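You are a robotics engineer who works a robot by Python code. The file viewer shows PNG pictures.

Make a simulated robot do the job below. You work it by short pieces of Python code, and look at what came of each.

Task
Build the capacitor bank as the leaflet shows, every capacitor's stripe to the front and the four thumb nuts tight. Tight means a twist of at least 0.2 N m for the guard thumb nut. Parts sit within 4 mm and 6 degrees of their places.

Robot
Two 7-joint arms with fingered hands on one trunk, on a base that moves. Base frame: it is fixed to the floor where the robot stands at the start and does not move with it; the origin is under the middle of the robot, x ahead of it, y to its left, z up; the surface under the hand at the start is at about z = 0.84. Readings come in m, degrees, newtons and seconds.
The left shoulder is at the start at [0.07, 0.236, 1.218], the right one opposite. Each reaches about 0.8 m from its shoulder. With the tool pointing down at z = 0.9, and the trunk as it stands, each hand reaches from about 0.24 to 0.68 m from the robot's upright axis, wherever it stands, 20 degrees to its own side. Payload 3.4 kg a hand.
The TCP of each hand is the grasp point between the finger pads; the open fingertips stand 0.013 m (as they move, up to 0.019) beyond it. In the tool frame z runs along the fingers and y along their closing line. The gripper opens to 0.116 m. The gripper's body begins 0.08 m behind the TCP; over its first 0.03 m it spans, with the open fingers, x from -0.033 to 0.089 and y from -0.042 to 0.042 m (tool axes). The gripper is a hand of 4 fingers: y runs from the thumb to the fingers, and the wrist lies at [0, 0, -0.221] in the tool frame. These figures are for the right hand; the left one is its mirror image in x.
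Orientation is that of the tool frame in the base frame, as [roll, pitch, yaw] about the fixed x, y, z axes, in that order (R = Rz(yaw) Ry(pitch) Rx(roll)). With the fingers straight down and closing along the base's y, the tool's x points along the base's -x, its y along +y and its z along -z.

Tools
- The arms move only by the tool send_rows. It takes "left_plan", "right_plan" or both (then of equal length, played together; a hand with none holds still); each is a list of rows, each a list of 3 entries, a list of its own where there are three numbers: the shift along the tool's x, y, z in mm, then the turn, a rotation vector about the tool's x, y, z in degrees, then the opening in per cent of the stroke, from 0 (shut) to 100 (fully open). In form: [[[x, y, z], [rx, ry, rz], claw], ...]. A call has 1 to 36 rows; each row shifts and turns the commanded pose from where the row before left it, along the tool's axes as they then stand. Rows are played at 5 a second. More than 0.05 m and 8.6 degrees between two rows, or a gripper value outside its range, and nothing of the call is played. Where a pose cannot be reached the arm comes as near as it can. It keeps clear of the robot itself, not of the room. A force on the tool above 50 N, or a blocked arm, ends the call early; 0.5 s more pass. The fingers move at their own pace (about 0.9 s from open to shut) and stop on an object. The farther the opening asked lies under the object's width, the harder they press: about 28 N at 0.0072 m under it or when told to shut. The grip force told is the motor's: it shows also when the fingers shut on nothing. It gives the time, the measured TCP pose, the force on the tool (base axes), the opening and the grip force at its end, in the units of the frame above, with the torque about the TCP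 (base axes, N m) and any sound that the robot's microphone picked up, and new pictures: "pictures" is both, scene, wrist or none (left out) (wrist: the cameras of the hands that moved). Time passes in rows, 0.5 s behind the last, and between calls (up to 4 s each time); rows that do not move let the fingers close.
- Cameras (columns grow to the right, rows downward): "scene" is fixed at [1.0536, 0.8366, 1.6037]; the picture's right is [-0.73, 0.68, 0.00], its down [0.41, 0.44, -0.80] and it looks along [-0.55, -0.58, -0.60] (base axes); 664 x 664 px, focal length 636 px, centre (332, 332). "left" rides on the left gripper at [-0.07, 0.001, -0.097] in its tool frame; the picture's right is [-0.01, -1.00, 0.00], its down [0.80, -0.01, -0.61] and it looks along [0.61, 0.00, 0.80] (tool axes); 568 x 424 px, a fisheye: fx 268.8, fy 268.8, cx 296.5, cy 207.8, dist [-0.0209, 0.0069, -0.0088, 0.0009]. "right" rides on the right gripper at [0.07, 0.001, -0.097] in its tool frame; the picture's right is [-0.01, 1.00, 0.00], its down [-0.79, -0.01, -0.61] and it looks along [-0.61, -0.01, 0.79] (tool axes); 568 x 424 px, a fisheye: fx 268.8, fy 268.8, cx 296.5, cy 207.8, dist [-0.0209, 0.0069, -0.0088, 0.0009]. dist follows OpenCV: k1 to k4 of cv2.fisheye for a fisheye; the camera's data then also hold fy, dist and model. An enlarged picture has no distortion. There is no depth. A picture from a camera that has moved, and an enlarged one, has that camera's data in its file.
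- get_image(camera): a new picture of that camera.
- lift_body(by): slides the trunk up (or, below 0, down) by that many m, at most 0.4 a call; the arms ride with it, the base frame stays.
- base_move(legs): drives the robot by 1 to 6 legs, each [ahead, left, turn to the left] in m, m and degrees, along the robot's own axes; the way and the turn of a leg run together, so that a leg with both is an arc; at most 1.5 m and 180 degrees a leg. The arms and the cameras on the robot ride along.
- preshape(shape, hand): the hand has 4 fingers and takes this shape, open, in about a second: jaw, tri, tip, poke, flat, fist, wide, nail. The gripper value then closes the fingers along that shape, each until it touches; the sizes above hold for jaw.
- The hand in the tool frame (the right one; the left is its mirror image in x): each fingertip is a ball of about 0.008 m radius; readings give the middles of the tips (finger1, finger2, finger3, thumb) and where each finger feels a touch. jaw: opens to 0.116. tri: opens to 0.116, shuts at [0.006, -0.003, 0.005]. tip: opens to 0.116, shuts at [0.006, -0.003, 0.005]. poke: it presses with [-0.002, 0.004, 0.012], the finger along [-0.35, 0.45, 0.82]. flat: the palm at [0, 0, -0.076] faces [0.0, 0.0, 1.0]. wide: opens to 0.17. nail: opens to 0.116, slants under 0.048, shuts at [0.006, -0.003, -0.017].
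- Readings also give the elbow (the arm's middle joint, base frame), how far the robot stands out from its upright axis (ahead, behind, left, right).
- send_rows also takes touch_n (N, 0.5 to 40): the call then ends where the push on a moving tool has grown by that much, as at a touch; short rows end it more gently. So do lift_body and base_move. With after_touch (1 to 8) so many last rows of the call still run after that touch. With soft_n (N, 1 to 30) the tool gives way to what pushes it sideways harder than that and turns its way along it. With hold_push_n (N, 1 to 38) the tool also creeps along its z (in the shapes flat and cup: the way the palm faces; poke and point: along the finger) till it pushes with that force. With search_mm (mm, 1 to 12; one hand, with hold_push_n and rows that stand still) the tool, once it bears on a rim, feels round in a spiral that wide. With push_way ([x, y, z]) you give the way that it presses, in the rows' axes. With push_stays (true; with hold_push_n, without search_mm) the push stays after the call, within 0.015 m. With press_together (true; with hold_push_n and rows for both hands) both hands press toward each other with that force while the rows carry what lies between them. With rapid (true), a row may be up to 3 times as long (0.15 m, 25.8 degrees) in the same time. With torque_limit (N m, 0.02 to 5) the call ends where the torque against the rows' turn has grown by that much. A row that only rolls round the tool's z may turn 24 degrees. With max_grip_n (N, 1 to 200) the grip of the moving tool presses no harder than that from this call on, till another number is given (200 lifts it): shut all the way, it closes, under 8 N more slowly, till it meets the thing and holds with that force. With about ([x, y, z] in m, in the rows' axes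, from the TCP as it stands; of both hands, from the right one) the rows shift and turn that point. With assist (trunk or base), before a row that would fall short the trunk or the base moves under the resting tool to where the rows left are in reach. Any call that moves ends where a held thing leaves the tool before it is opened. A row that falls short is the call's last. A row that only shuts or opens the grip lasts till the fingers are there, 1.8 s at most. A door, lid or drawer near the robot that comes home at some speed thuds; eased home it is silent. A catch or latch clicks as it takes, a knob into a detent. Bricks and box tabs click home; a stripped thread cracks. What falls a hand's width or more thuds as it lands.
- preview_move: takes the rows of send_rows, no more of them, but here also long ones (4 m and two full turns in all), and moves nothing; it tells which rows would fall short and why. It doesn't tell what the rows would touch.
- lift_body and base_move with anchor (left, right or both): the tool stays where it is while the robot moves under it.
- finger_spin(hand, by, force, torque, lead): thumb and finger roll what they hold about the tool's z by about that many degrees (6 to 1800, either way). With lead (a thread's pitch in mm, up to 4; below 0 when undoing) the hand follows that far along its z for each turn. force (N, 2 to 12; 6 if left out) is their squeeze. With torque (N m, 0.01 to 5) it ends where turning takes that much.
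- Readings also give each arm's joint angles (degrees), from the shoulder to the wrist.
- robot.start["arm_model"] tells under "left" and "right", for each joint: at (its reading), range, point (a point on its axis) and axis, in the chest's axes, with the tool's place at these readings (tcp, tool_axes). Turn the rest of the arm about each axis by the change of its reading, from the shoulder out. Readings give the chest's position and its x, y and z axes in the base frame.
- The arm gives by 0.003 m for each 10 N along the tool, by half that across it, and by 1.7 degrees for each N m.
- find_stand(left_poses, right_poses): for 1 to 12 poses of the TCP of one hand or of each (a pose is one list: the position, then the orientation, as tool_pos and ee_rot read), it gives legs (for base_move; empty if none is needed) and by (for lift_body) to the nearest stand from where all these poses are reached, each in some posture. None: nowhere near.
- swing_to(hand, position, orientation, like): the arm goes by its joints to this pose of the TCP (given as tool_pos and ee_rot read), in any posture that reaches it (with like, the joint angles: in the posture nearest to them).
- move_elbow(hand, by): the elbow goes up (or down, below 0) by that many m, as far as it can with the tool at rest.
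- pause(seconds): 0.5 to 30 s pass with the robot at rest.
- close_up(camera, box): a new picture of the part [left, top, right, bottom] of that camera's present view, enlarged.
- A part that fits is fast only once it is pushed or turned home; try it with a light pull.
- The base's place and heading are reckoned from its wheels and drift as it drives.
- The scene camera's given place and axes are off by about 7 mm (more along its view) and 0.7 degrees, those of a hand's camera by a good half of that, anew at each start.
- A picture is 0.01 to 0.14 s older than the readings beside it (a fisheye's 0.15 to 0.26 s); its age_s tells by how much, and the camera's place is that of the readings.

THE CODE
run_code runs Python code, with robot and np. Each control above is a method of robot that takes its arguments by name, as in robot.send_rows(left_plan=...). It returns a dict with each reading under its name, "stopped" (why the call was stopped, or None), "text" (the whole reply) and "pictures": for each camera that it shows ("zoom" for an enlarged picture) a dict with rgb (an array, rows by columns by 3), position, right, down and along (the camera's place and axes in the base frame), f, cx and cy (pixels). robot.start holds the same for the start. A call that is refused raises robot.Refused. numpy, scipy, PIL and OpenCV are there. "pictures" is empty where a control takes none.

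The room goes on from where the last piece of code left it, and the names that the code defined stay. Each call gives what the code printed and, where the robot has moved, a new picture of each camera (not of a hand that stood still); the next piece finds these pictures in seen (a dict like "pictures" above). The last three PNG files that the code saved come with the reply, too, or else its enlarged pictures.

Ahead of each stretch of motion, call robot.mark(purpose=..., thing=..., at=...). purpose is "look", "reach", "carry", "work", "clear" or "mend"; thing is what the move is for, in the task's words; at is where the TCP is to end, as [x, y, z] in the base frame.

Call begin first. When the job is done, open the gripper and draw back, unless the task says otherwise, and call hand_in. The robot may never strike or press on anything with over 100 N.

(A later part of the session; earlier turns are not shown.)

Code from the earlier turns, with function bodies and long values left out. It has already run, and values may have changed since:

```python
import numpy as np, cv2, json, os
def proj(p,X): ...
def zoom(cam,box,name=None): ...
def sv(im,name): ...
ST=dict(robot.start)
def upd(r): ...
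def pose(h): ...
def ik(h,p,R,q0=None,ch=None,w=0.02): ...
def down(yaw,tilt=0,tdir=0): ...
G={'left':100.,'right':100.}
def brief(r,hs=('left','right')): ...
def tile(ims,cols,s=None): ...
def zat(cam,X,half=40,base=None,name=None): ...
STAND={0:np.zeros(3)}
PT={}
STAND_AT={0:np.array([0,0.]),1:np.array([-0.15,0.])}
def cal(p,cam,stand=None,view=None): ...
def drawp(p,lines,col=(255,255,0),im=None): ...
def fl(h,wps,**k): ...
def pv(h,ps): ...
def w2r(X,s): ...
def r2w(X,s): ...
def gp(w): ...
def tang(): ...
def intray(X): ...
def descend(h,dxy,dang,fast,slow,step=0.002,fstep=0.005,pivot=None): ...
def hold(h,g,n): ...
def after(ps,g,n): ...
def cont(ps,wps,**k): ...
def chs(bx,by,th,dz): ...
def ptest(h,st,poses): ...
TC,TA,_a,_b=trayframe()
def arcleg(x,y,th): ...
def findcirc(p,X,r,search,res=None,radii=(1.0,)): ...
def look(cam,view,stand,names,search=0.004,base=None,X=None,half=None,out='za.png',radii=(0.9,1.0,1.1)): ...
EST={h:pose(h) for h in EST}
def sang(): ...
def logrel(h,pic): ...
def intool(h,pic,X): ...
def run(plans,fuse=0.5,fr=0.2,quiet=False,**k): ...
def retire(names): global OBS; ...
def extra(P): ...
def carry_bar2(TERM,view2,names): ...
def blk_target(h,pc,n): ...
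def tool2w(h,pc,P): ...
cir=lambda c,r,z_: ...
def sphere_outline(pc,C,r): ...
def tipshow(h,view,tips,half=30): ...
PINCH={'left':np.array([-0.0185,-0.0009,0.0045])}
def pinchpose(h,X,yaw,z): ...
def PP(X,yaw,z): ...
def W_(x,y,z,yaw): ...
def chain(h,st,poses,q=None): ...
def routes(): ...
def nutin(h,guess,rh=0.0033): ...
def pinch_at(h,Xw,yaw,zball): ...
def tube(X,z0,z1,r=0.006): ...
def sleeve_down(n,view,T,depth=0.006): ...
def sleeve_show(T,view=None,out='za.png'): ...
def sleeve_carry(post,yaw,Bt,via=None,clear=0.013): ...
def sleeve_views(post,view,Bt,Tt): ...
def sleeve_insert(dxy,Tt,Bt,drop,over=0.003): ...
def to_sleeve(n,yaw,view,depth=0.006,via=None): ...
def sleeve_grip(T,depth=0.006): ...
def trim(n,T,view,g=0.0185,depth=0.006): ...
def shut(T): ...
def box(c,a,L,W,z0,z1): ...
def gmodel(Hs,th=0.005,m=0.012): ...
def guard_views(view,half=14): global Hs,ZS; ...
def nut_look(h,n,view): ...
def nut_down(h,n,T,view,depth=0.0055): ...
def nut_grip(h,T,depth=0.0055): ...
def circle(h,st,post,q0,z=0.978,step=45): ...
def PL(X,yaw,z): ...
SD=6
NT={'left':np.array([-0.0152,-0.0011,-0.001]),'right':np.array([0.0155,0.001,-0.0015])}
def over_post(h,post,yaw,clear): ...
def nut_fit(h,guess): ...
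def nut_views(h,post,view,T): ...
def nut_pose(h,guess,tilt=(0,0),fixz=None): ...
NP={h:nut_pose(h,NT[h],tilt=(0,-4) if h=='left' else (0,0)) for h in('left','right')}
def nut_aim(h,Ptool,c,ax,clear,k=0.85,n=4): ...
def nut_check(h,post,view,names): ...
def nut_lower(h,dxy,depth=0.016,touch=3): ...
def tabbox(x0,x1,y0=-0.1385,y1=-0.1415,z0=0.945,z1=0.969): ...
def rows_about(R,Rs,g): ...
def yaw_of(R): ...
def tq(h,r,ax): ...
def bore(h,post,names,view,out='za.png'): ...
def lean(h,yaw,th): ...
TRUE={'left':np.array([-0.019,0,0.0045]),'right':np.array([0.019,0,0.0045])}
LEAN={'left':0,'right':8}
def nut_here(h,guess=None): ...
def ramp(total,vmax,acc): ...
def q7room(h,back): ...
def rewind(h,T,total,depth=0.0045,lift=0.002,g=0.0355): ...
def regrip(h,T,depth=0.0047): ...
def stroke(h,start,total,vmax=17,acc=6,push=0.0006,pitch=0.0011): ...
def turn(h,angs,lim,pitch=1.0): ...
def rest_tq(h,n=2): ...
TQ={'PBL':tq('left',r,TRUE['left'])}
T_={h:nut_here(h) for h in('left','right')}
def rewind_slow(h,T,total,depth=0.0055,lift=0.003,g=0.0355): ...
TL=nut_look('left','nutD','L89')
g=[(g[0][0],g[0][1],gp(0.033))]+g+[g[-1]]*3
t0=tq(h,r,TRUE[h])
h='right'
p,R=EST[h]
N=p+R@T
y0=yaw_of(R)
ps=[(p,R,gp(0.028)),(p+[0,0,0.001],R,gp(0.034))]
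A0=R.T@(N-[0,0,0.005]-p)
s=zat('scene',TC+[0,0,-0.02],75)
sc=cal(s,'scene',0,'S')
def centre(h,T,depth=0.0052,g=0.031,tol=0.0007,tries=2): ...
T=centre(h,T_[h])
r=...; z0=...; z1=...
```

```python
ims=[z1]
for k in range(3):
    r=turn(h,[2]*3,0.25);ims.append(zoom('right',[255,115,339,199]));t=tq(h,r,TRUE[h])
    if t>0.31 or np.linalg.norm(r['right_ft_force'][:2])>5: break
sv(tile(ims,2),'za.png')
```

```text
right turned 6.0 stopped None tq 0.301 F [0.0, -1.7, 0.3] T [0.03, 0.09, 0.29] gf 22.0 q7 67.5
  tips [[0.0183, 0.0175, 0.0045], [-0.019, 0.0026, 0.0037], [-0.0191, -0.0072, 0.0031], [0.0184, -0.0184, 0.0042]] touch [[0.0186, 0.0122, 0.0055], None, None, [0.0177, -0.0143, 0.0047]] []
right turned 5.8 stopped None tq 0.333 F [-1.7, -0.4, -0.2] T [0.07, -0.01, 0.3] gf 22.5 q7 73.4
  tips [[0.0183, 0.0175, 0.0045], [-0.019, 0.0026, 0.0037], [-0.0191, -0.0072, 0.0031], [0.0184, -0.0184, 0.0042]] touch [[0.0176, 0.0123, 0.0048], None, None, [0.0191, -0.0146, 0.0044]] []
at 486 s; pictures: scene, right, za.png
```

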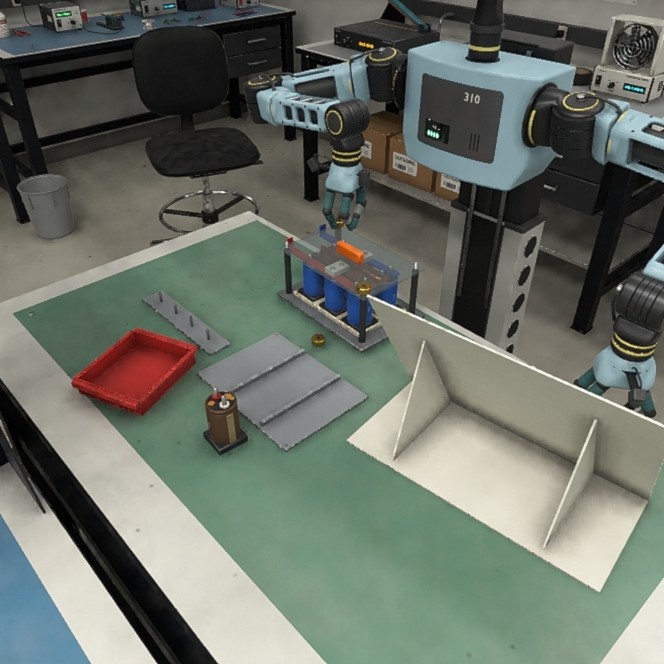

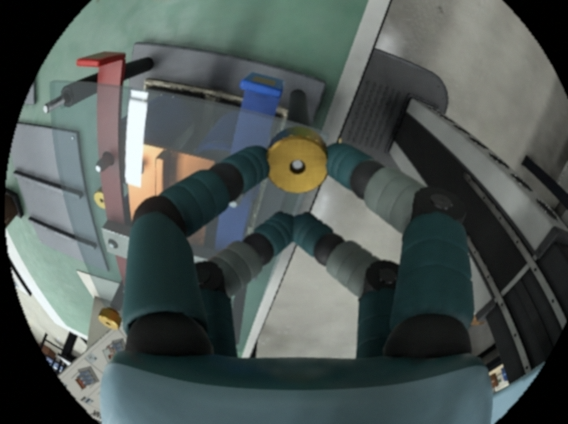

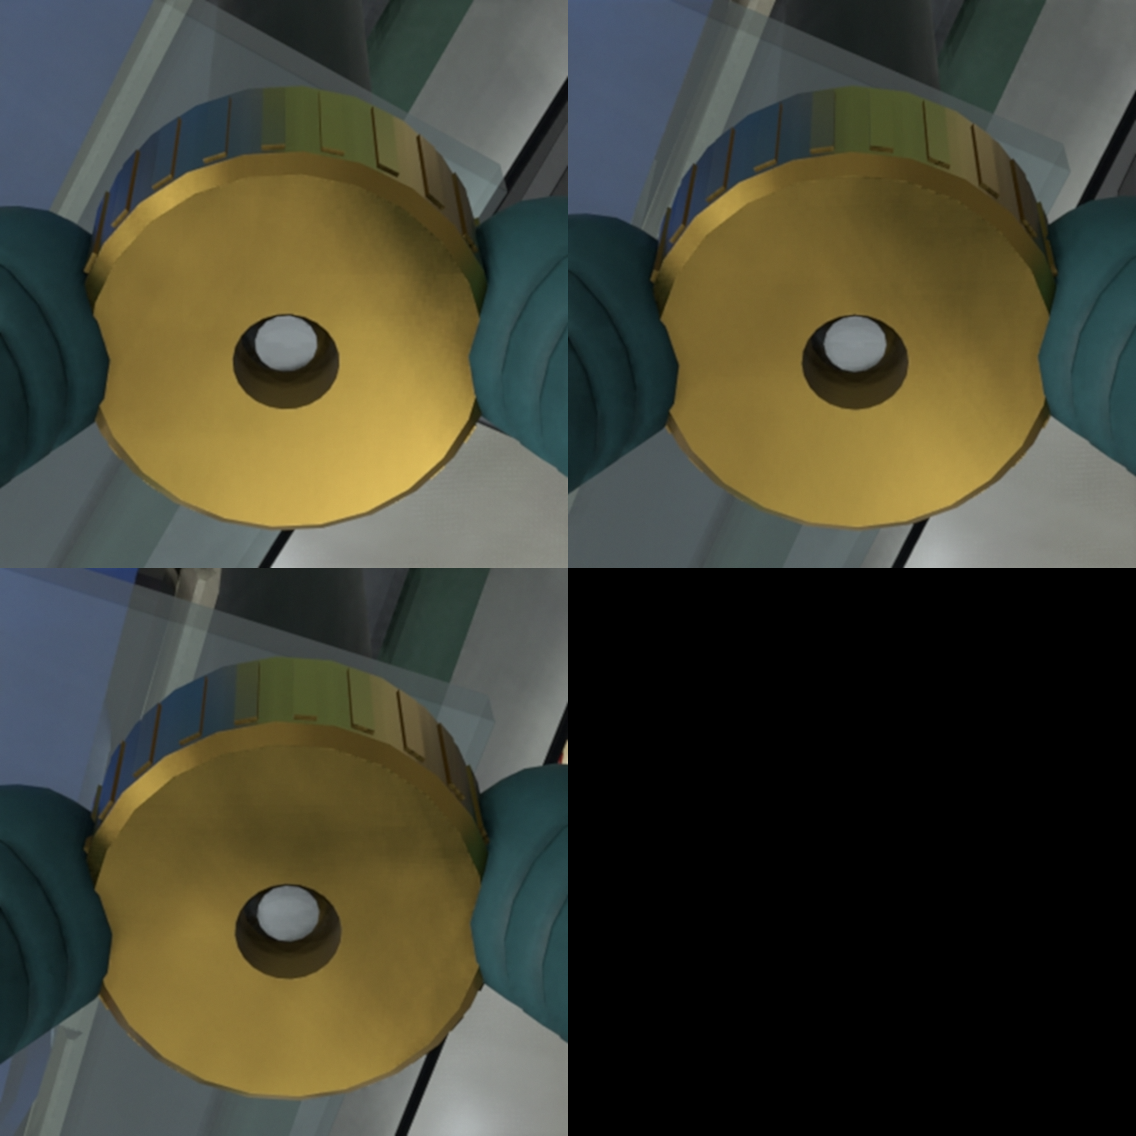

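```python
TQ['PFR']=0.33
print(intray(PT['nutB']),intray(PT['PBL']))
def pinch_lean(h,Xw,yaw,th,zball):
    R=lean(h,yaw,th);return w2r(np.r_[Xw[:2],zball],SD)-R@PINCH[h],R
for th in (8,10,12):
    pn,Rn=pinch_lean('right',PT['nutB'],tang(),th,0.8525);q,e,er=ik('right',pn,Rn,np.array([75,5,-90,50,-95,80,-25.]));print(th,q.round(),round(e,1))
# the box on the hand's back: where is it in the tool frame?
s=zat('scene',r2w(EST['right'][0],6)+[0,0,0.085],55);sc=cal(s,'scene',0,'S');p,R=pose('right')
def tb(x0,x1,y0,y1,z0,z1):
    P=[(x0,y0),(x1,y0),(x1,y1),(x0,y1),(x0,y0)];W=lambda x,y,z:r2w(p+R@[x,y,z],6)
    return [[W(x,y,z) for x,y in P] for z in(z0,z1)]+[[W(x,y,z0),W(x,y,z1)] for x,y in P[:4]]
sv(drawp(sc,tb(-0.033,0.033,-0.042,0.042,-0.08,-0.11)+tb(-0.055,-0.033,-0.012,0.012,-0.105,-0.14)),'za.png')
```

```text
[0.1306 0.0554 0.8579] [0.0701 0.1149 0.9776]
8 [ 75.  -6. -91.  41. -94.  84. -39.] 0.0
10 [ 75.  -8. -90.  35. -93.  85. -43.] 0.0
12 [ 74. -12. -89.  27. -92.  87. -47.] 0.0
at 486 s; pictures: za.png
```

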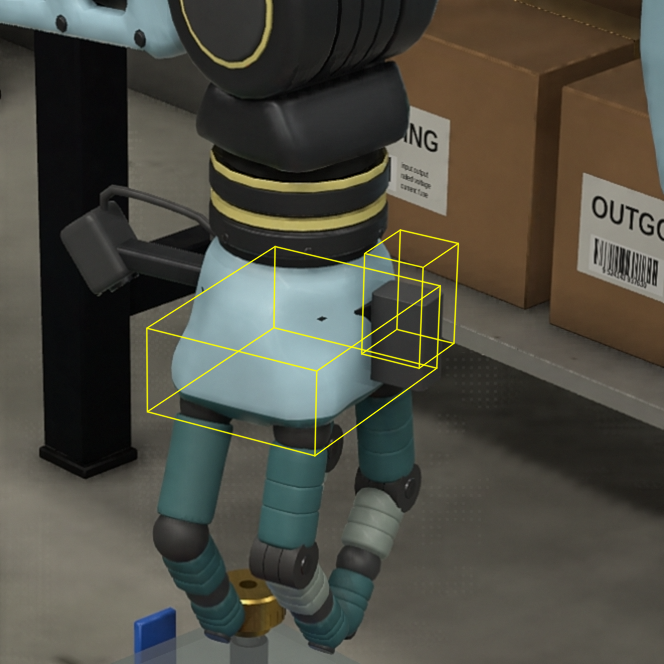

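```python
def PLn(h,X,yaw,th,z):
    R=lean(h,yaw,th);return np.array([X[0],X[1],z])-R@TRUE[h],R
ya=-3
for st in [(-0.11,0.085,3,-0.014),(-0.12,0.08,5,-0.014),(-0.115,0.07,2,-0.014),(-0.13,0.07,8,-0.014)]:
    print(st)
    r2=[W_(0.25,-0.1,1.04,-40),PLn('right',PT['nutB']+[0.03,0,0],ya,17,1.02),PLn('right',PT['nutB']+[0.035,0,0],ya,17,0.96),PLn('right',PT['nutB'],ya,17,0.8525),PLn('right',PT['nutB']+[0.035,0,0],ya,17,0.96),PLn('right',PT['nutB'],30,12,1.03)]+[PLn('right',PT['PBR'],y,9,0.978) for y in (80,135,60,-20,-100,-180)]
    l2=[PL(PT['nutD'],215,1.0),PL(PT['PFL']+[0,0.1,0],-90,1.03)]+[PL(PT['PFL'],y,0.975) for y in (-10,-60,-120,-180,-240,-290,-335)]
    for h,v in(('right',r2),('left',l2)): print('  ',h,ptest(h,st,v))
    print('   q',ik('right',*r2[2],np.array([75,5,-90,50,-95,80,-25.]),chs(*st))[0].round(),ik('right',*r2[3],np.array([75,5,-90,50,-95,80,-25.]),chs(*st))[0].round())
```

```text
(-0.11, 0.085, 3, -0.014)
   right ok
   left ok
   q [ 85.  -1. -84.  43. -85. 101. -39.] [ 74.   3. -89.  53. -89.  90. -35.]
(-0.12, 0.08, 5, -0.014)
   right ok
   left ok
   q [ 85.  -0. -84.  41. -85. 101. -40.] [ 74.   4. -88.  51. -89.  90. -36.]
(-0.115, 0.07, 2, -0.014)
   right ok
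   left ok
   q [ 86. -11. -84.  28. -86. 102. -45.] [ 74.  -4. -89.  43. -89.  91. -38.]
(-0.13, 0.07, 8, -0.014)
   right ok
   left ok
   q [ 85.   2. -83.  40. -85. 101. -40.] [ 74.   6. -88.  51. -88.  90. -35.]
at 486 s; pictures: scene
```

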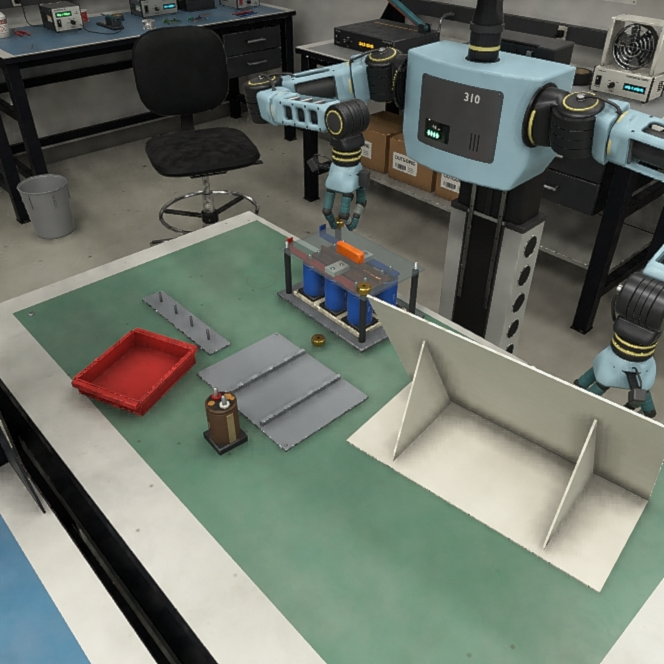

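```python
p,R=EST['right']
plR=[(p+[0,0,0.0005],R,gp(0.029)),(p+[0,0,0.003],R,gp(0.035))]
plR+=cont(plR,[dict(p=p+[0,0,0.055],r=0.025,v=0.02),dict(p=[0.33,0.0,1.045],R=lean('right',-15,10),g=gp(0.04))],v=0.035,a=8)
h='left';p,R=EST[h];e=TL-(PINCH[h]+[-0.0004,0,-0.0055]);dz=e[2];e[2]=0;d=R@e;d[2]=0
plL=descend(h,d,0,dz-0.007,0.007,step=0.0035,fstep=0.007);g0=G[h]
plL=[(a,b_,g0+(gp(0.034)-g0)*min(1,(i+1)/3)) for i,(a,b_,_) in enumerate(plL)]
if pv('right',plR):
    robot.mark(purpose='reach',thing='thumb nut',at=[float(x) for x in plL[-1][0]])
    r=run({'left':plL,'right':plR})
    TL=nut_look('left','nutD','L90')
    NP['left']=nut_pose('left',TL)
    sv(NP['left'][2],'zb.png')
```

```text
14 rows; every row is in reach
left err mm [-0.6 -1.5  1.1] deg [-0.07 -0.05 -0.  ]
right err mm [ 0.3 -2.5 -1. ] deg [ 0.1  -0.03 -0.32]
t 489.0 stopped: None
left [0.2329, 0.6075, 0.8577] [-179.9, 0.0, -145.0] F [-0.7, -0.8, -0.8] T [-0.01, -0.01, -0.02] w 0.0337 gf 0.0 q [69.9, 89.4, -91.8, 90.7, -90.6, 67.8, -54.4] elb [-0.0493, 0.58, 1.1941]
right [0.3303, -0.0025, 1.044] [-179.9, 10.0, -15.3] F [-0.2, 0.0, 0.1] T [-0.01, -0.02, 0.03] w 0.0386 gf 0.0 q [89.6, 26.0, -79.1, 84.9, -81.5, 102.9, -13.2] elb [0.1897, -0.254, 1.2072]
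["left joints allow a turn about the tool's z of: [110.0, -220.0]", "right joints allow a turn about the tool's z of: [190.0, -160.0]"]
nutD off mm [0.6 0.7] score 1.15 r 3.3
nut top in tool [-0.0195 -0.0002 -0.0009]
left top [-0.0195 -0.0002 -0.0007] tilt x,y [-0.1 -0.3] bottom [-0.0196 -0.0001  0.0163] res [-0.8, -0.6, 0.2, 1.3] 0.69
at 489 s; pictures: scene, right, left, za.png, zb.png
```

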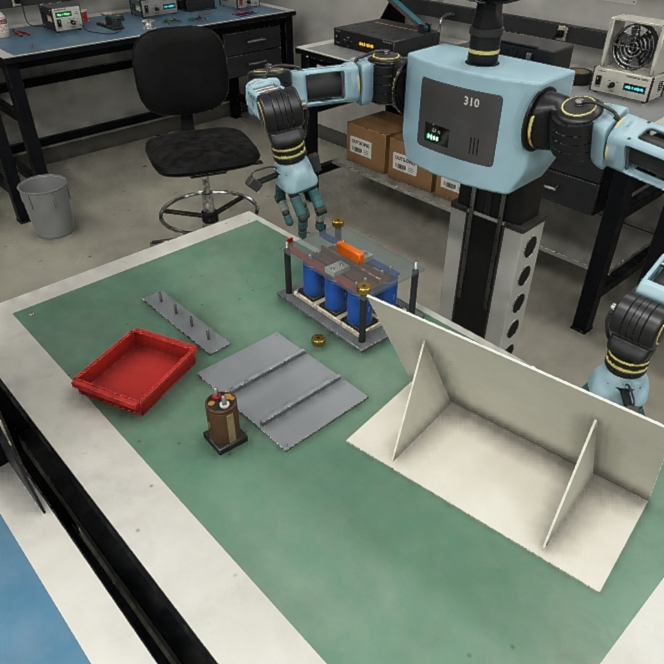

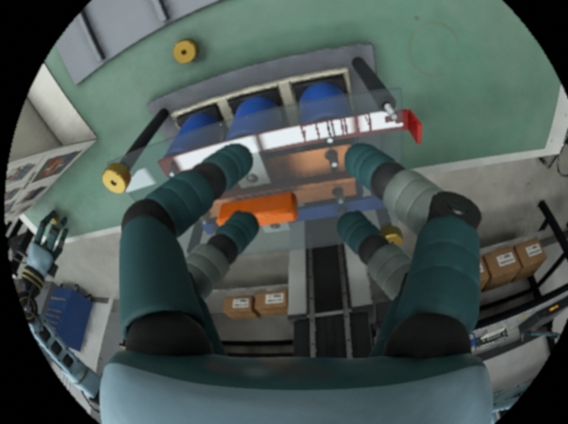

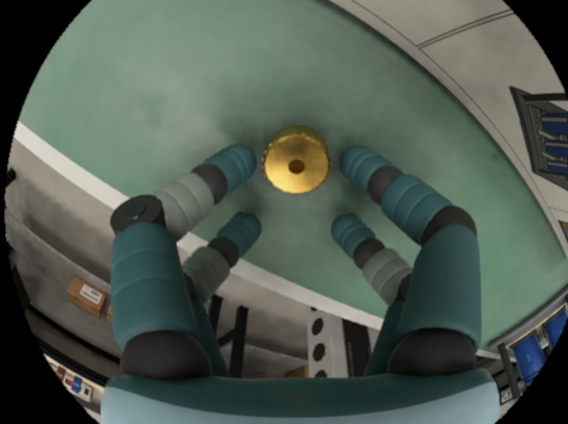

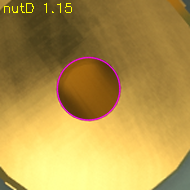

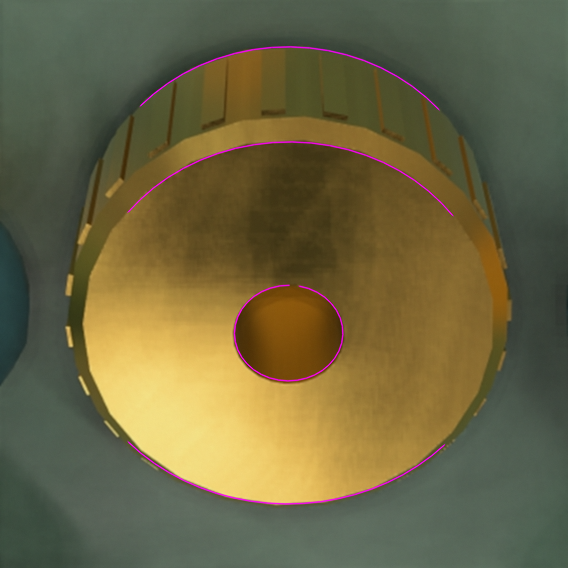

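```python
r=run({'left':hold('left',0.0,6)},max_grip_n=10)
NP['left']=nut_pose('left',TL)
if r['left_grip_force']>4:
    retire(['nutD']);p,R=EST['left'];pk=np.array([0.185,0.23,1.04])
    pl=fl('left',[dict(p=p+[0,0,0.03],r=0.01,v=0.01),dict(p=[0.215,0.55,0.98],R=down(245),r=0.06),dict(p=pk,R=down(325))],v=0.035,acc=0.01,a=8)
    if pv('left',pl):
        robot.mark(purpose='carry',thing='thumb nut',at=[float(PT['PFL'][0]),float(PT['PFL'][1]),0.985])
        r=run({'left':pl});NP['left']=nut_pose('left',NP['left'][0]);sv(NP['left'][2],'za.png')
        if not r['stopped'] and r['left_grip_force']>4:
            r=upd(robot.base_move(legs=[arcleg(-0.115,0.083,4)]));brief(r);print(r['robot x, y, heading'],r['chest position'])
```

```text
left err mm [-0.2 -0.7  0.6] deg [-0.05 -0.04 -0.  ]
t 491.1 stopped: None
left [0.233, 0.6076, 0.8578] [-179.9, 0.0, -145.0] F [-0.1, 0.1, -0.6] T [0.01, 0.01, -0.02] w 0.0141 gf 10.3 q [69.9, 89.4, -91.7, 90.8, -90.5, 68.0, -54.4] elb [-0.0522, 0.5836, 1.1909]
['left_mean force: [0.09, -0.02, 0.22]', 'left_touch: [[-0.0194, 0.014, 0.005], -, -, [-0.0182, -0.012, 0.004]]', 'right_mean force: [0.07, -0.05, 0.05]', "left joints allow a turn about the tool's z of: [110.0, -220.0]"]
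left top [-0.0193  0.0005 -0.0006] tilt x,y [ 0.5 -0.1] bottom [-0.0194  0.0004  0.0164] res [-0.8, -0.7, 0.1, 1.4] 0.75
20 rows; every row is in reach
left err mm [-0.6  0.8 -1.6] deg [ 0.  -0.   0.1]
t 496.1 stopped: None
left [0.1844, 0.2308, 1.0384] [-180.0, 0.0, -34.9] F [-0.1, 0.3, -0.3] T [-0.02, -0.02, 0.0] w 0.014 gf 9.6 q [87.7, 55.0, -76.4, 135.0, -82.8, 99.2, 134.8] elb [0.1007, 0.5198, 1.2107]
['left_touch: [[-0.0191, 0.0138, 0.0046], -, -, [-0.0182, -0.0119, 0.0045]]', "left joints allow a turn about the tool's z of: [300.0, -40.0]"]
left top [-0.0192  0.0006 -0.0006] tilt x,y [1. 0.] bottom [-0.0192  0.0003  0.0164] res [-0.6, -0.8, 0.1, 1.3] 0.75
t 497.8 stopped: None
left [0.2053, 0.2643, 1.0391] [-179.9, 0.0, -31.8] F [0.5, -0.3, 0.2] T [0.0, 0.0, -0.01] w 0.014 gf 9.6 q [87.6, 55.2, -76.4, 135.1, -82.8, 99.2, 134.6] elb [0.1059, 0.5477, 1.2105]
right [0.3636, 0.0401, 1.0469] [-179.9, 9.8, -12.3] F [-0.1, 0.0, 0.5] T [0.01, 0.0, -0.02] w 0.0386 gf 0.2 q [88.9, 26.1, -78.8, 85.2, -82.2, 102.8, -13.0] elb [0.2366, -0.2224, 1.2108]
[-0.1142, 0.0806, 4.2] [-0.1117, 0.087, 1.21]
at 498 s; pictures: scene, right, left, za.png
```

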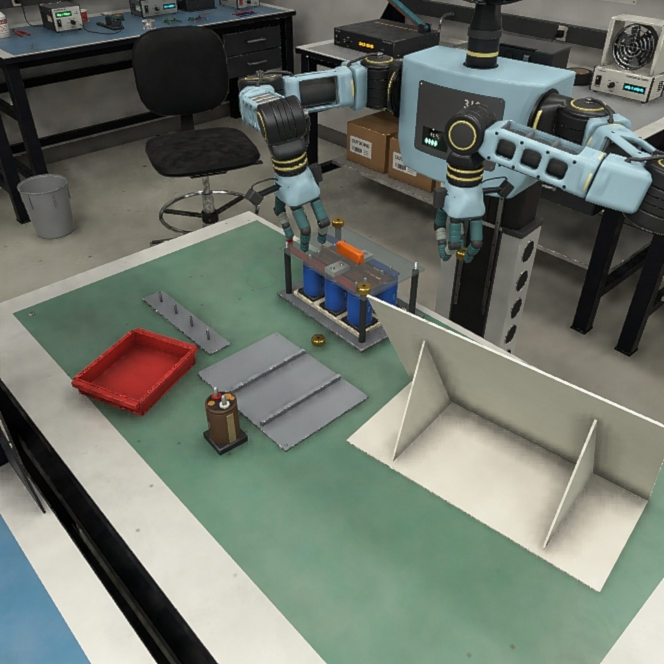

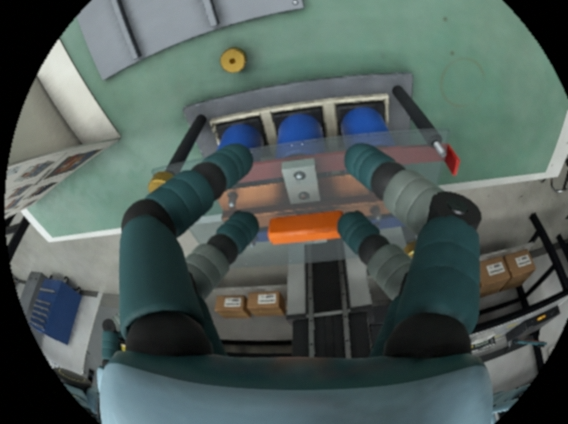

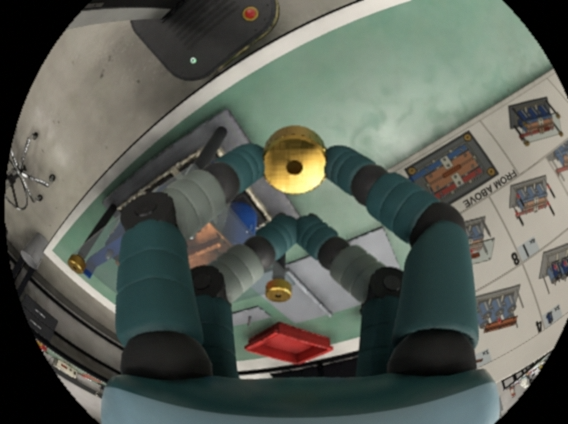

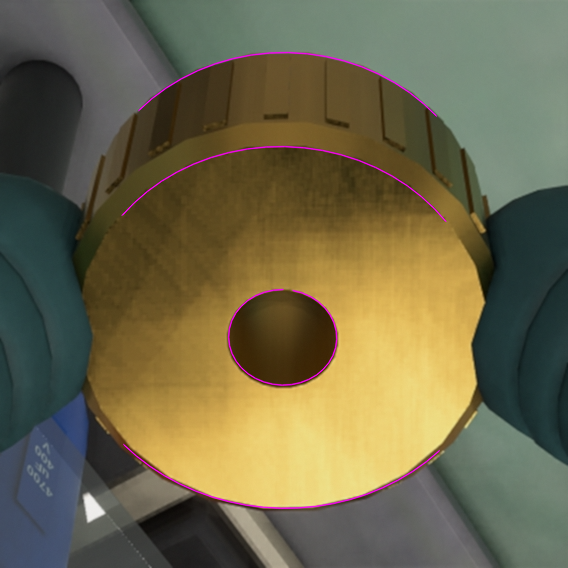

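```python
SD=7;STAND[7]=STAND[6].copy();STAND_AT[7]=np.array(ST['robot x, y, heading'][:2])
EST['left']=pose('left');EST['right']=pose('right')
NT['left']=NP['left'][0].copy()
pL,RL=over_post('left','PFL',-10,0.012);q=ik('left',pL,RL)[0];yl=-10+(161-q[6]);pL,RL=over_post('left','PFL',yl,0.012);print(yl,ik('left',pL,RL)[0].round())
plL=fl('left',[dict(p=pL+[0,0.025,0.025],R=RL,r=0.02),dict(p=pL,v=0.012)],v=0.025,a=8)
pn,Rn=pinch_lean('right',PT['nutB'],tang(),17,0.8525);az=-Rn[:,2]
plR=fl('right',[dict(p=pn+az*0.165,R=Rn,r=0.035),dict(p=pn+az*0.035,v=0.025)],v=0.03);plR+=after(plR,G['right'],2)
if pv('left',plL) and pv('right',plR):
    robot.mark(purpose='reach',thing='thumb nut',at=[float(x) for x in pn])
    r=run({'left':plL,'right':plR})
    bL=robot.get_image(camera='left')['pictures']['left'];logrel('left',bL)
    bR=robot.get_image(camera='right')['pictures']['right'];logrel('right',bR)
    resL=look('left','L91',7,['FLw','FLr','FMw','FMr','BLw','BLr','FRw'],base=bL,search=0.005,radii=(1.0,),out='za.png')
    resR=look('right','R91',7,['nutB'],base=bR,search=0.005,radii=(1.1,),out='zb.png')
    zat('scene',[0.37,0.105,0.94],60,name='zc.png')
```

```text
-16.855059475853295 [ 86.  33. -83. 125. -90.  96. 161.]
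6 rows; every row is in reach
11 rows; every row is in reach
left err mm [ 0.3  1.1 -0.1] deg [-0.06 -0.19 -0.04]
right err mm [-0.2  1.4 -0.6] deg [ 0.1   0.09 -0.22]
t 500.2 stopped: None
left [0.2133, 0.1691, 1.006] [-180.0, -0.2, -16.9] F [-0.8, 0.2, -0.9] T [-0.01, -0.01, 0.02] w 0.0137 gf 10.2 q [86.3, 33.1, -81.9, 126.3, -89.3, 96.7, 162.2] elb [0.1767, 0.4678, 1.1989]
right [0.3851, 0.1047, 0.8952] [-179.9, 17.1, -3.3] F [0.4, -0.1, 0.3] T [0.03, 0.02, 0.05] w 0.0386 gf 0.1 q [77.1, 4.9, -86.6, 52.8, -87.7, 93.8, -35.0] elb [0.2386, -0.122, 1.1444]
['left_mean force: [-0.18, 0.06, -0.06]', 'left_touch: [[-0.0188, 0.013, 0.0038], -, -, [-0.0178, -0.0123, 0.0048]]', 'right_mean force: [-0.25, 0.29, -0.5]', "left joints allow a turn about the tool's z of: [330.0, -10.0]", "right joints allow a turn about the tool's z of: [210.0, -130.0]"]
FLw off mm [0.4 1.6] score 0.2 r 2.0
FLr off mm [0.1 0.2] score 1.21 r 2.0
FMw off mm [-2.1 -4.5] score 0.31 r 2.0
FMr off mm [3.3 3.3] score 0.2 r 2.0
BLw off mm [0.  4.9] score 0.14 r 2.0
BLr off mm [0.2 0.1] score 0.32 r 2.0
FRw off mm [-0.1 -0.7] score 0.42 r 2.0
nutB off mm [ 0.9 -0.5] score 1.51 r 3.3
at 500 s; pictures: scene, right, left, za.png, zb.png, zc.png
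```

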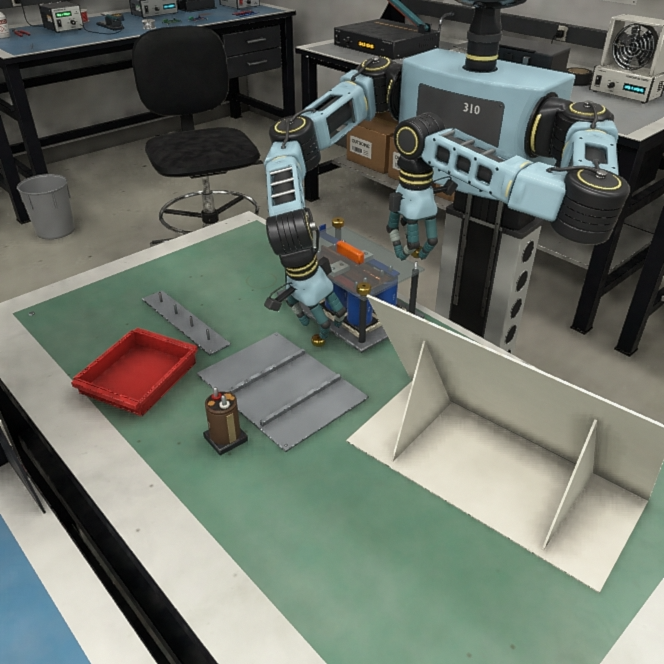

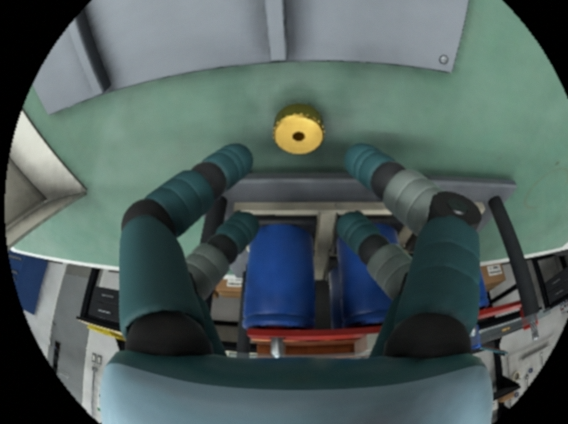

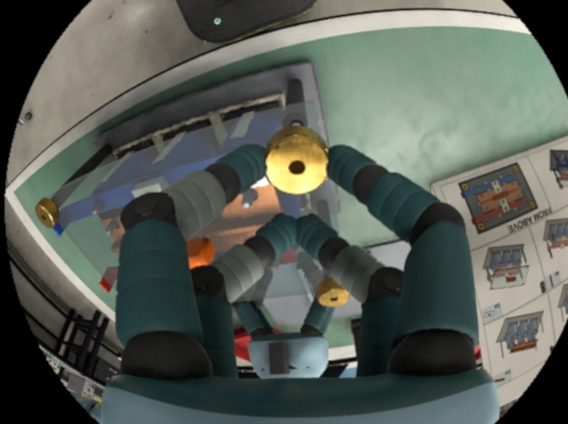

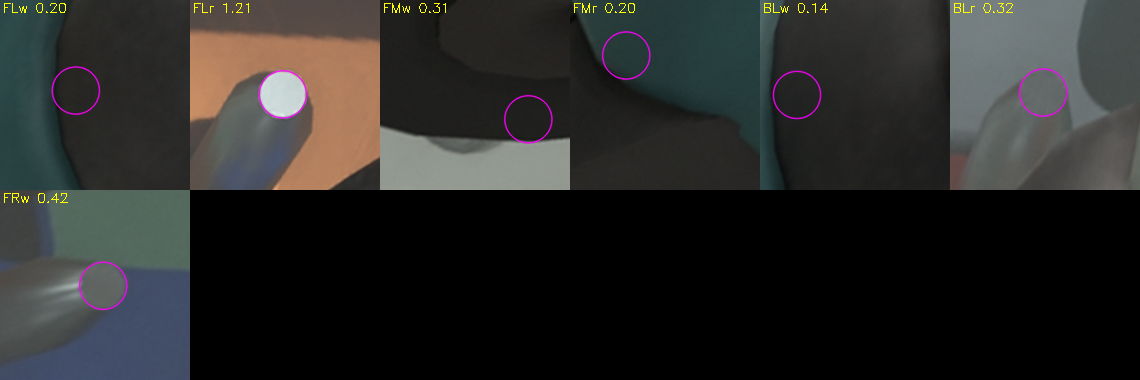

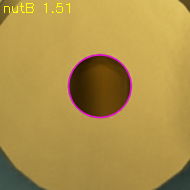

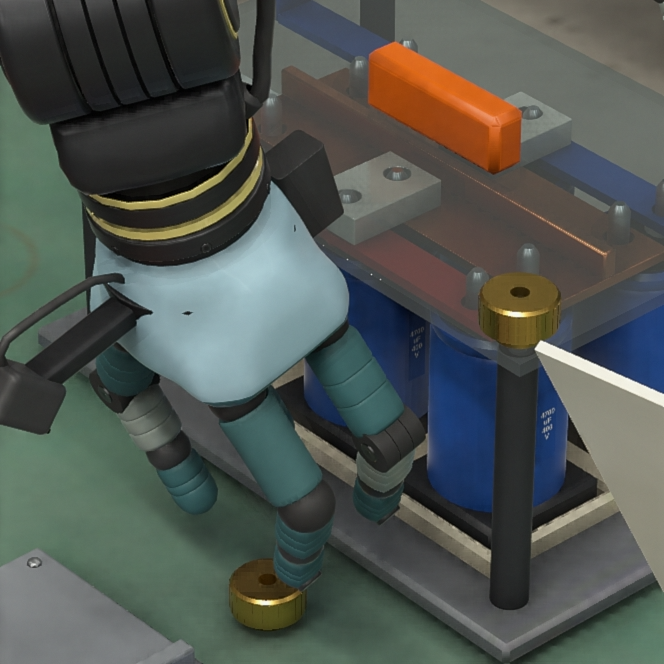

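```python
h='right';LEAN[h]=17
T=intool(h,cal(resR['nutB'][0],h,7,'R91'),resR['nutB'][2]);print(T)
p,R=EST[h];D=R@(T-PINCH[h])-[0,0,0.005]+R@[-0.0004,0,0];print(D)
lat=D-R[:,2]*(R[:,2]@D);L=R[:,2]@D;ps=[]
for i,s in enumerate([0.18,0.38,0.58,0.75,0.88,0.96,1.0,1.0]): ps.append((p+lat*min(1,(i+1)/3)+R[:,2]*L*s,R,G[h]+(gp(0.034)-G[h])*min(1,(i+1)/3)))
r=run({h:ps},touch_n=3)
T=nut_look(h,'nutB','R92');NP[h]=nut_pose(h,T,tilt=(0,17));sv(NP[h][2],'zb.png')
zat('scene',[0.36,0.105,0.92],60,name='zc.png')
```

```text
[0.0186 0.0012 0.0324]
[-0.0087 -0.0003 -0.0315]
right err mm [ 1.1 -0.4 -0.7] deg [ 0.08  0.08 -0.17]
t 502.3 stopped: None
right [0.3776, 0.1033, 0.8632] [-179.9, 17.1, -3.3] F [-0.8, 0.6, -0.1] T [0.03, 0.02, 0.02] w 0.0342 gf 0.0 q [74.1, 5.2, -88.0, 53.3, -89.1, 90.6, -35.0] elb [0.2365, -0.1221, 1.1292]
['left_touch: [[-0.0185, 0.0136, 0.0041], -, -, [-0.0176, -0.0132, 0.0049]]', "right joints allow a turn about the tool's z of: [200.0, -130.0]"]
nutB off mm [ 1.2 -0.7] score 1.35 r 3.3
nut top in tool [ 0.0176 -0.0004 -0.    ]
right top [ 0.0172 -0.0004  0.0008] tilt x,y [ 0.  16.6] bottom [ 0.022  -0.0004  0.0171] res [0.2, 0.1, -0.1, 0.1] 0.28
at 502 s; pictures: scene, right, za.png, zb.png, zc.png
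```

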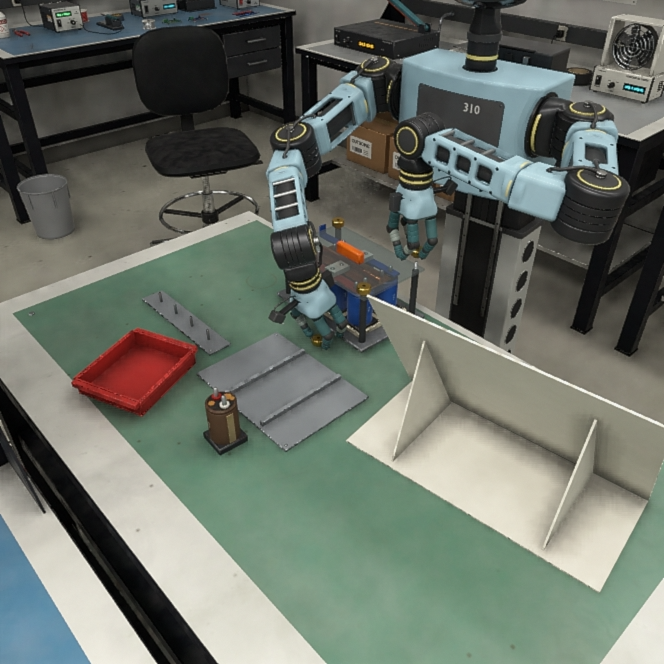

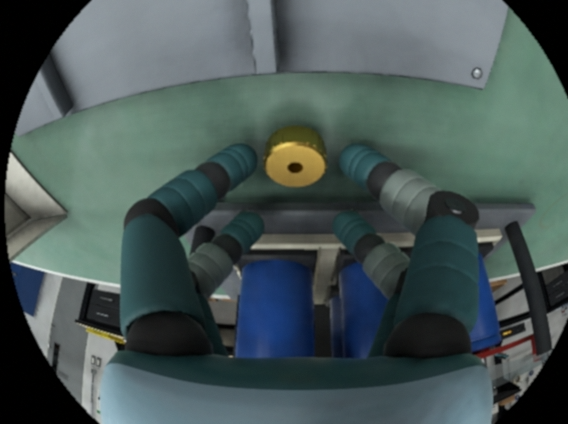

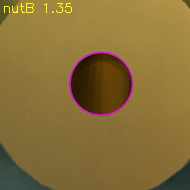

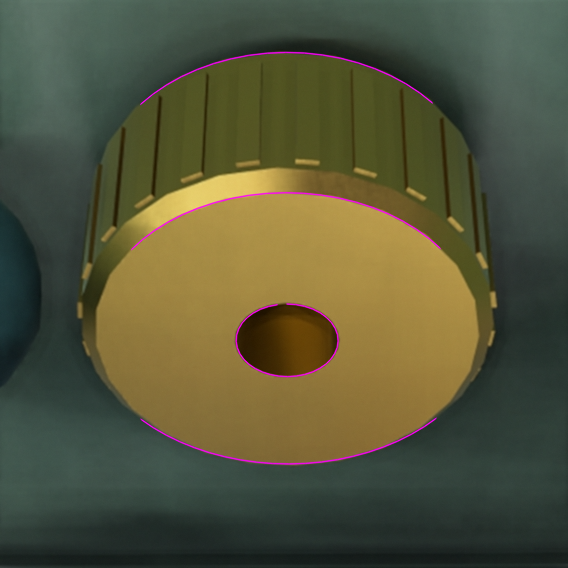

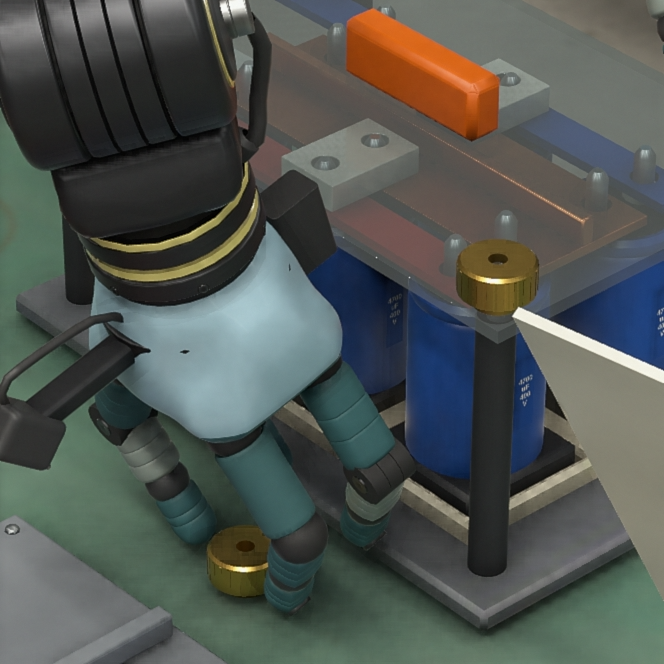

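```python
r=run({h:hold(h,0.0,6)},max_grip_n=10)
NP[h]=nut_pose(h,NP[h][0],tilt=(0,17))
if r['right_grip_force']>4:
    retire(['nutB']);p,R=EST[h];az=-R[:,2];c,ax,_=NP[h];Bt=c+ax*0.017
    def hov(yaw):
        Rh=lean(h,yaw,16.5);return w2r(PT['PBR']+[0,0,0.012],SD)-Rh@Bt,Rh
    ph,Rh=hov(130);q=ik(h,ph,Rh,np.array([85,35,-85,105,-92,90,-150.]))[0];yr=130+(q[6]+161);ph,Rh=hov(yr);print(yr,ik(h,ph,Rh,q)[0].round())
    pl=fl(h,[dict(p=p+az*0.025,r=0.005,v=0.01),dict(p=p+az*0.175,r=0.04,v=0.03),dict(p=[0.385,0.0,1.045],R=lean(h,yr/2,16.5),r=0.05),dict(p=ph+[0.01,0.012,0.028],R=Rh,r=0.015),dict(p=ph,v=0.012)],v=0.03,acc=0.01,a=8);pl+=after(pl,0.0,2)
    if pv(h,pl):
        robot.mark(purpose='carry',thing='thumb nut',at=[float(x) for x in ph-[0,0,0.023]])
        r=run({h:pl})
        NP[h]=nut_pose(h,c,tilt=(0,17))
        bR=robot.get_image(camera='right')['pictures']['right'];logrel('right',bR)
        resR=look('right','R93',7,['BRr','BRw','FRr','FRw','BMr','BMw','FMr','FMw'],base=bR,search=0.004,radii=(1.0,),out='zb.png')
```

```text
right err mm [-0.3 -0.2 -0.6] deg [ 0.06  0.06 -0.14]
t 504.9 stopped: None
right [0.3767, 0.1033, 0.863] [-179.9, 17.1, -3.3] F [-0.3, -1.2, -1.0] T [0.05, 0.02, -0.01] w 0.0131 gf 9.8 q [74.2, 5.2, -88.0, 53.4, -89.0, 90.7, -34.9] elb [0.2365, -0.1221, 1.1292]
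['left_mean force: [0.08, 0.02, -0.47]', 'left_touch: [[-0.0197, 0.0133, 0.0042], -, -, [-0.0185, -0.0128, 0.0046]]', 'right_mean force: [-0.04, 0.17, -0.03]', 'right_touch: [[0.0179, 0.0139, 0.0051], -, -, [0.0185, -0.0112, 0.0041]]', "right joints allow a turn about the tool's z of: [200.0, -130.0]"]
right top [0.0169 0.0003 0.0004] tilt x,y [-3.6 13.8] bottom [0.0209 0.0013 0.0169] res [0.7, -0.1, 0.5, 0.8] 2.47
144.89857488268044 [  92.   51.  -88.  123. -103.   98. -161.]
31 rows; every row is in reach
right err mm [ 0.9 -0.2  0.5] deg [-0.08  0.06 -0.03]
t 511.6 stopped: None
right [0.3346, -0.0743, 1.0123] [-179.9, 16.5, 144.9] F [-0.4, -0.5, -0.9] T [-0.01, 0.03, 0.01] w 0.013 gf 10.2 q [105.0, 50.3, -101.4, 123.1, -97.4, 91.1, -159.0] elb [0.1767, -0.3232, 1.2477]
['left_mean force: [0.03, 0.06, -0.64]', 'left_touch: [[-0.0194, 0.0144, 0.0047], -, -, [-0.0177, -0.0128, 0.0047]]', 'right_mean force: [-0.02, -0.04, -0.35]', 'right_touch: [[0.0183, 0.0139, 0.0056], -, -, [0.0192, -0.0121, 0.0043]]', "right joints allow a turn about the tool's z of: [330.0, -10.0]"]
right top [0.0164 0.0007 0.0014] tilt x,y [-5.4 12.9] bottom [0.0202 0.0023 0.0179] res [0.5, -0.6, -0.3, 0.4] 2.14
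BRr off mm [0.5 2. ] score 1.19 r 2.0
BRw out of view
FRr out of view
FRw out of view
BMr out of view
BMw out of view
FMr out of view
FMw out of view
at 512 s; pictures: scene, right, zb.png
```

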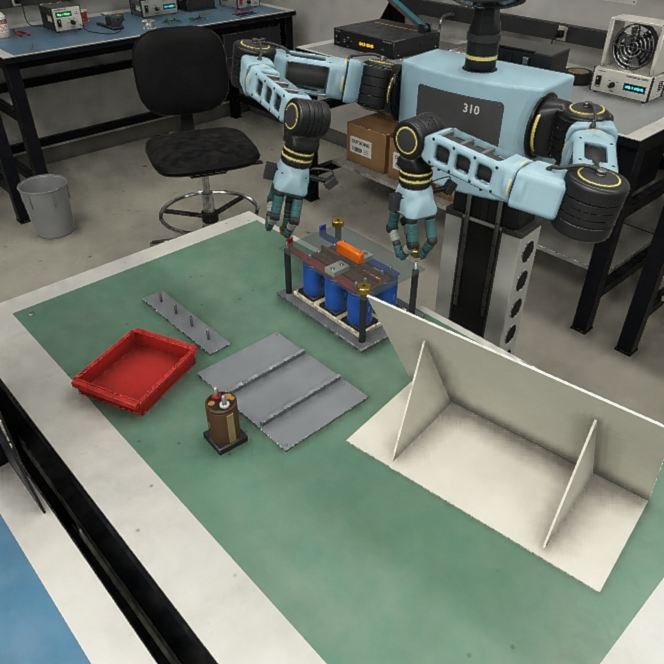

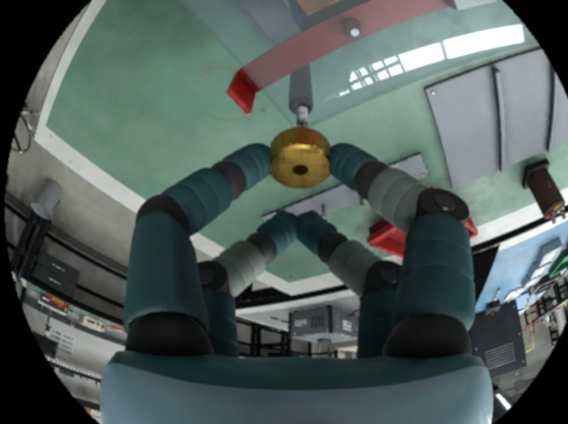

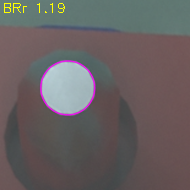

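```python
def nut_refit(h,guess,tilts):
    b=robot.get_image(camera=h)['pictures'][h];bc=cal(b,h);X=tool2w(h,bc,guess);u,v=proj(bc,X);z=zoom(h,[u-30,v-30,u+30,v+30]);zc=cal(z,h)
    Y,s,rr,sh=findcirc(zc,X,0.0033,0.005);g2=intool(h,zc,Y);return [nut_pose(h,g2,tilt=t) for t in tilts]
F=nut_refit('right',np.array([0.017,0.0006,0.0]),[(0,14),(0,17),(0,20),(0,23)])
z=zoom('right',[255,85,345,195]);s=zat('scene',PT['PBR']+[0,0,0.012],18)
sv(tile([f[2] for f in F]+[cv2.resize(z['rgb'],(568,568)),cv2.resize(s['rgb'],(568,568))],3),'za.png')
```

```text
right top [ 0.017   0.0017 -0.0009] tilt x,y [-0.2 17.8] bottom [0.0222 0.0018 0.0153] res [-0.0, 0.1, -0.1, 0.1] 0.48
right top [ 0.017   0.0017 -0.0009] tilt x,y [-0.2 17.8] bottom [0.0222 0.0017 0.0153] res [-0.0, 0.1, -0.1, 0.1] 0.48
right top [ 0.017   0.0017 -0.0009] tilt x,y [-0.2 17.8] bottom [0.0222 0.0017 0.0153] res [-0.0, 0.1, -0.1, 0.1] 0.48
right top [ 0.017   0.0017 -0.0009] tilt x,y [-0.1 17.8] bottom [0.0222 0.0017 0.0153] res [-0.0, 0.0, -0.0, 0.1] 0.38
at 512 s; pictures: za.png
```

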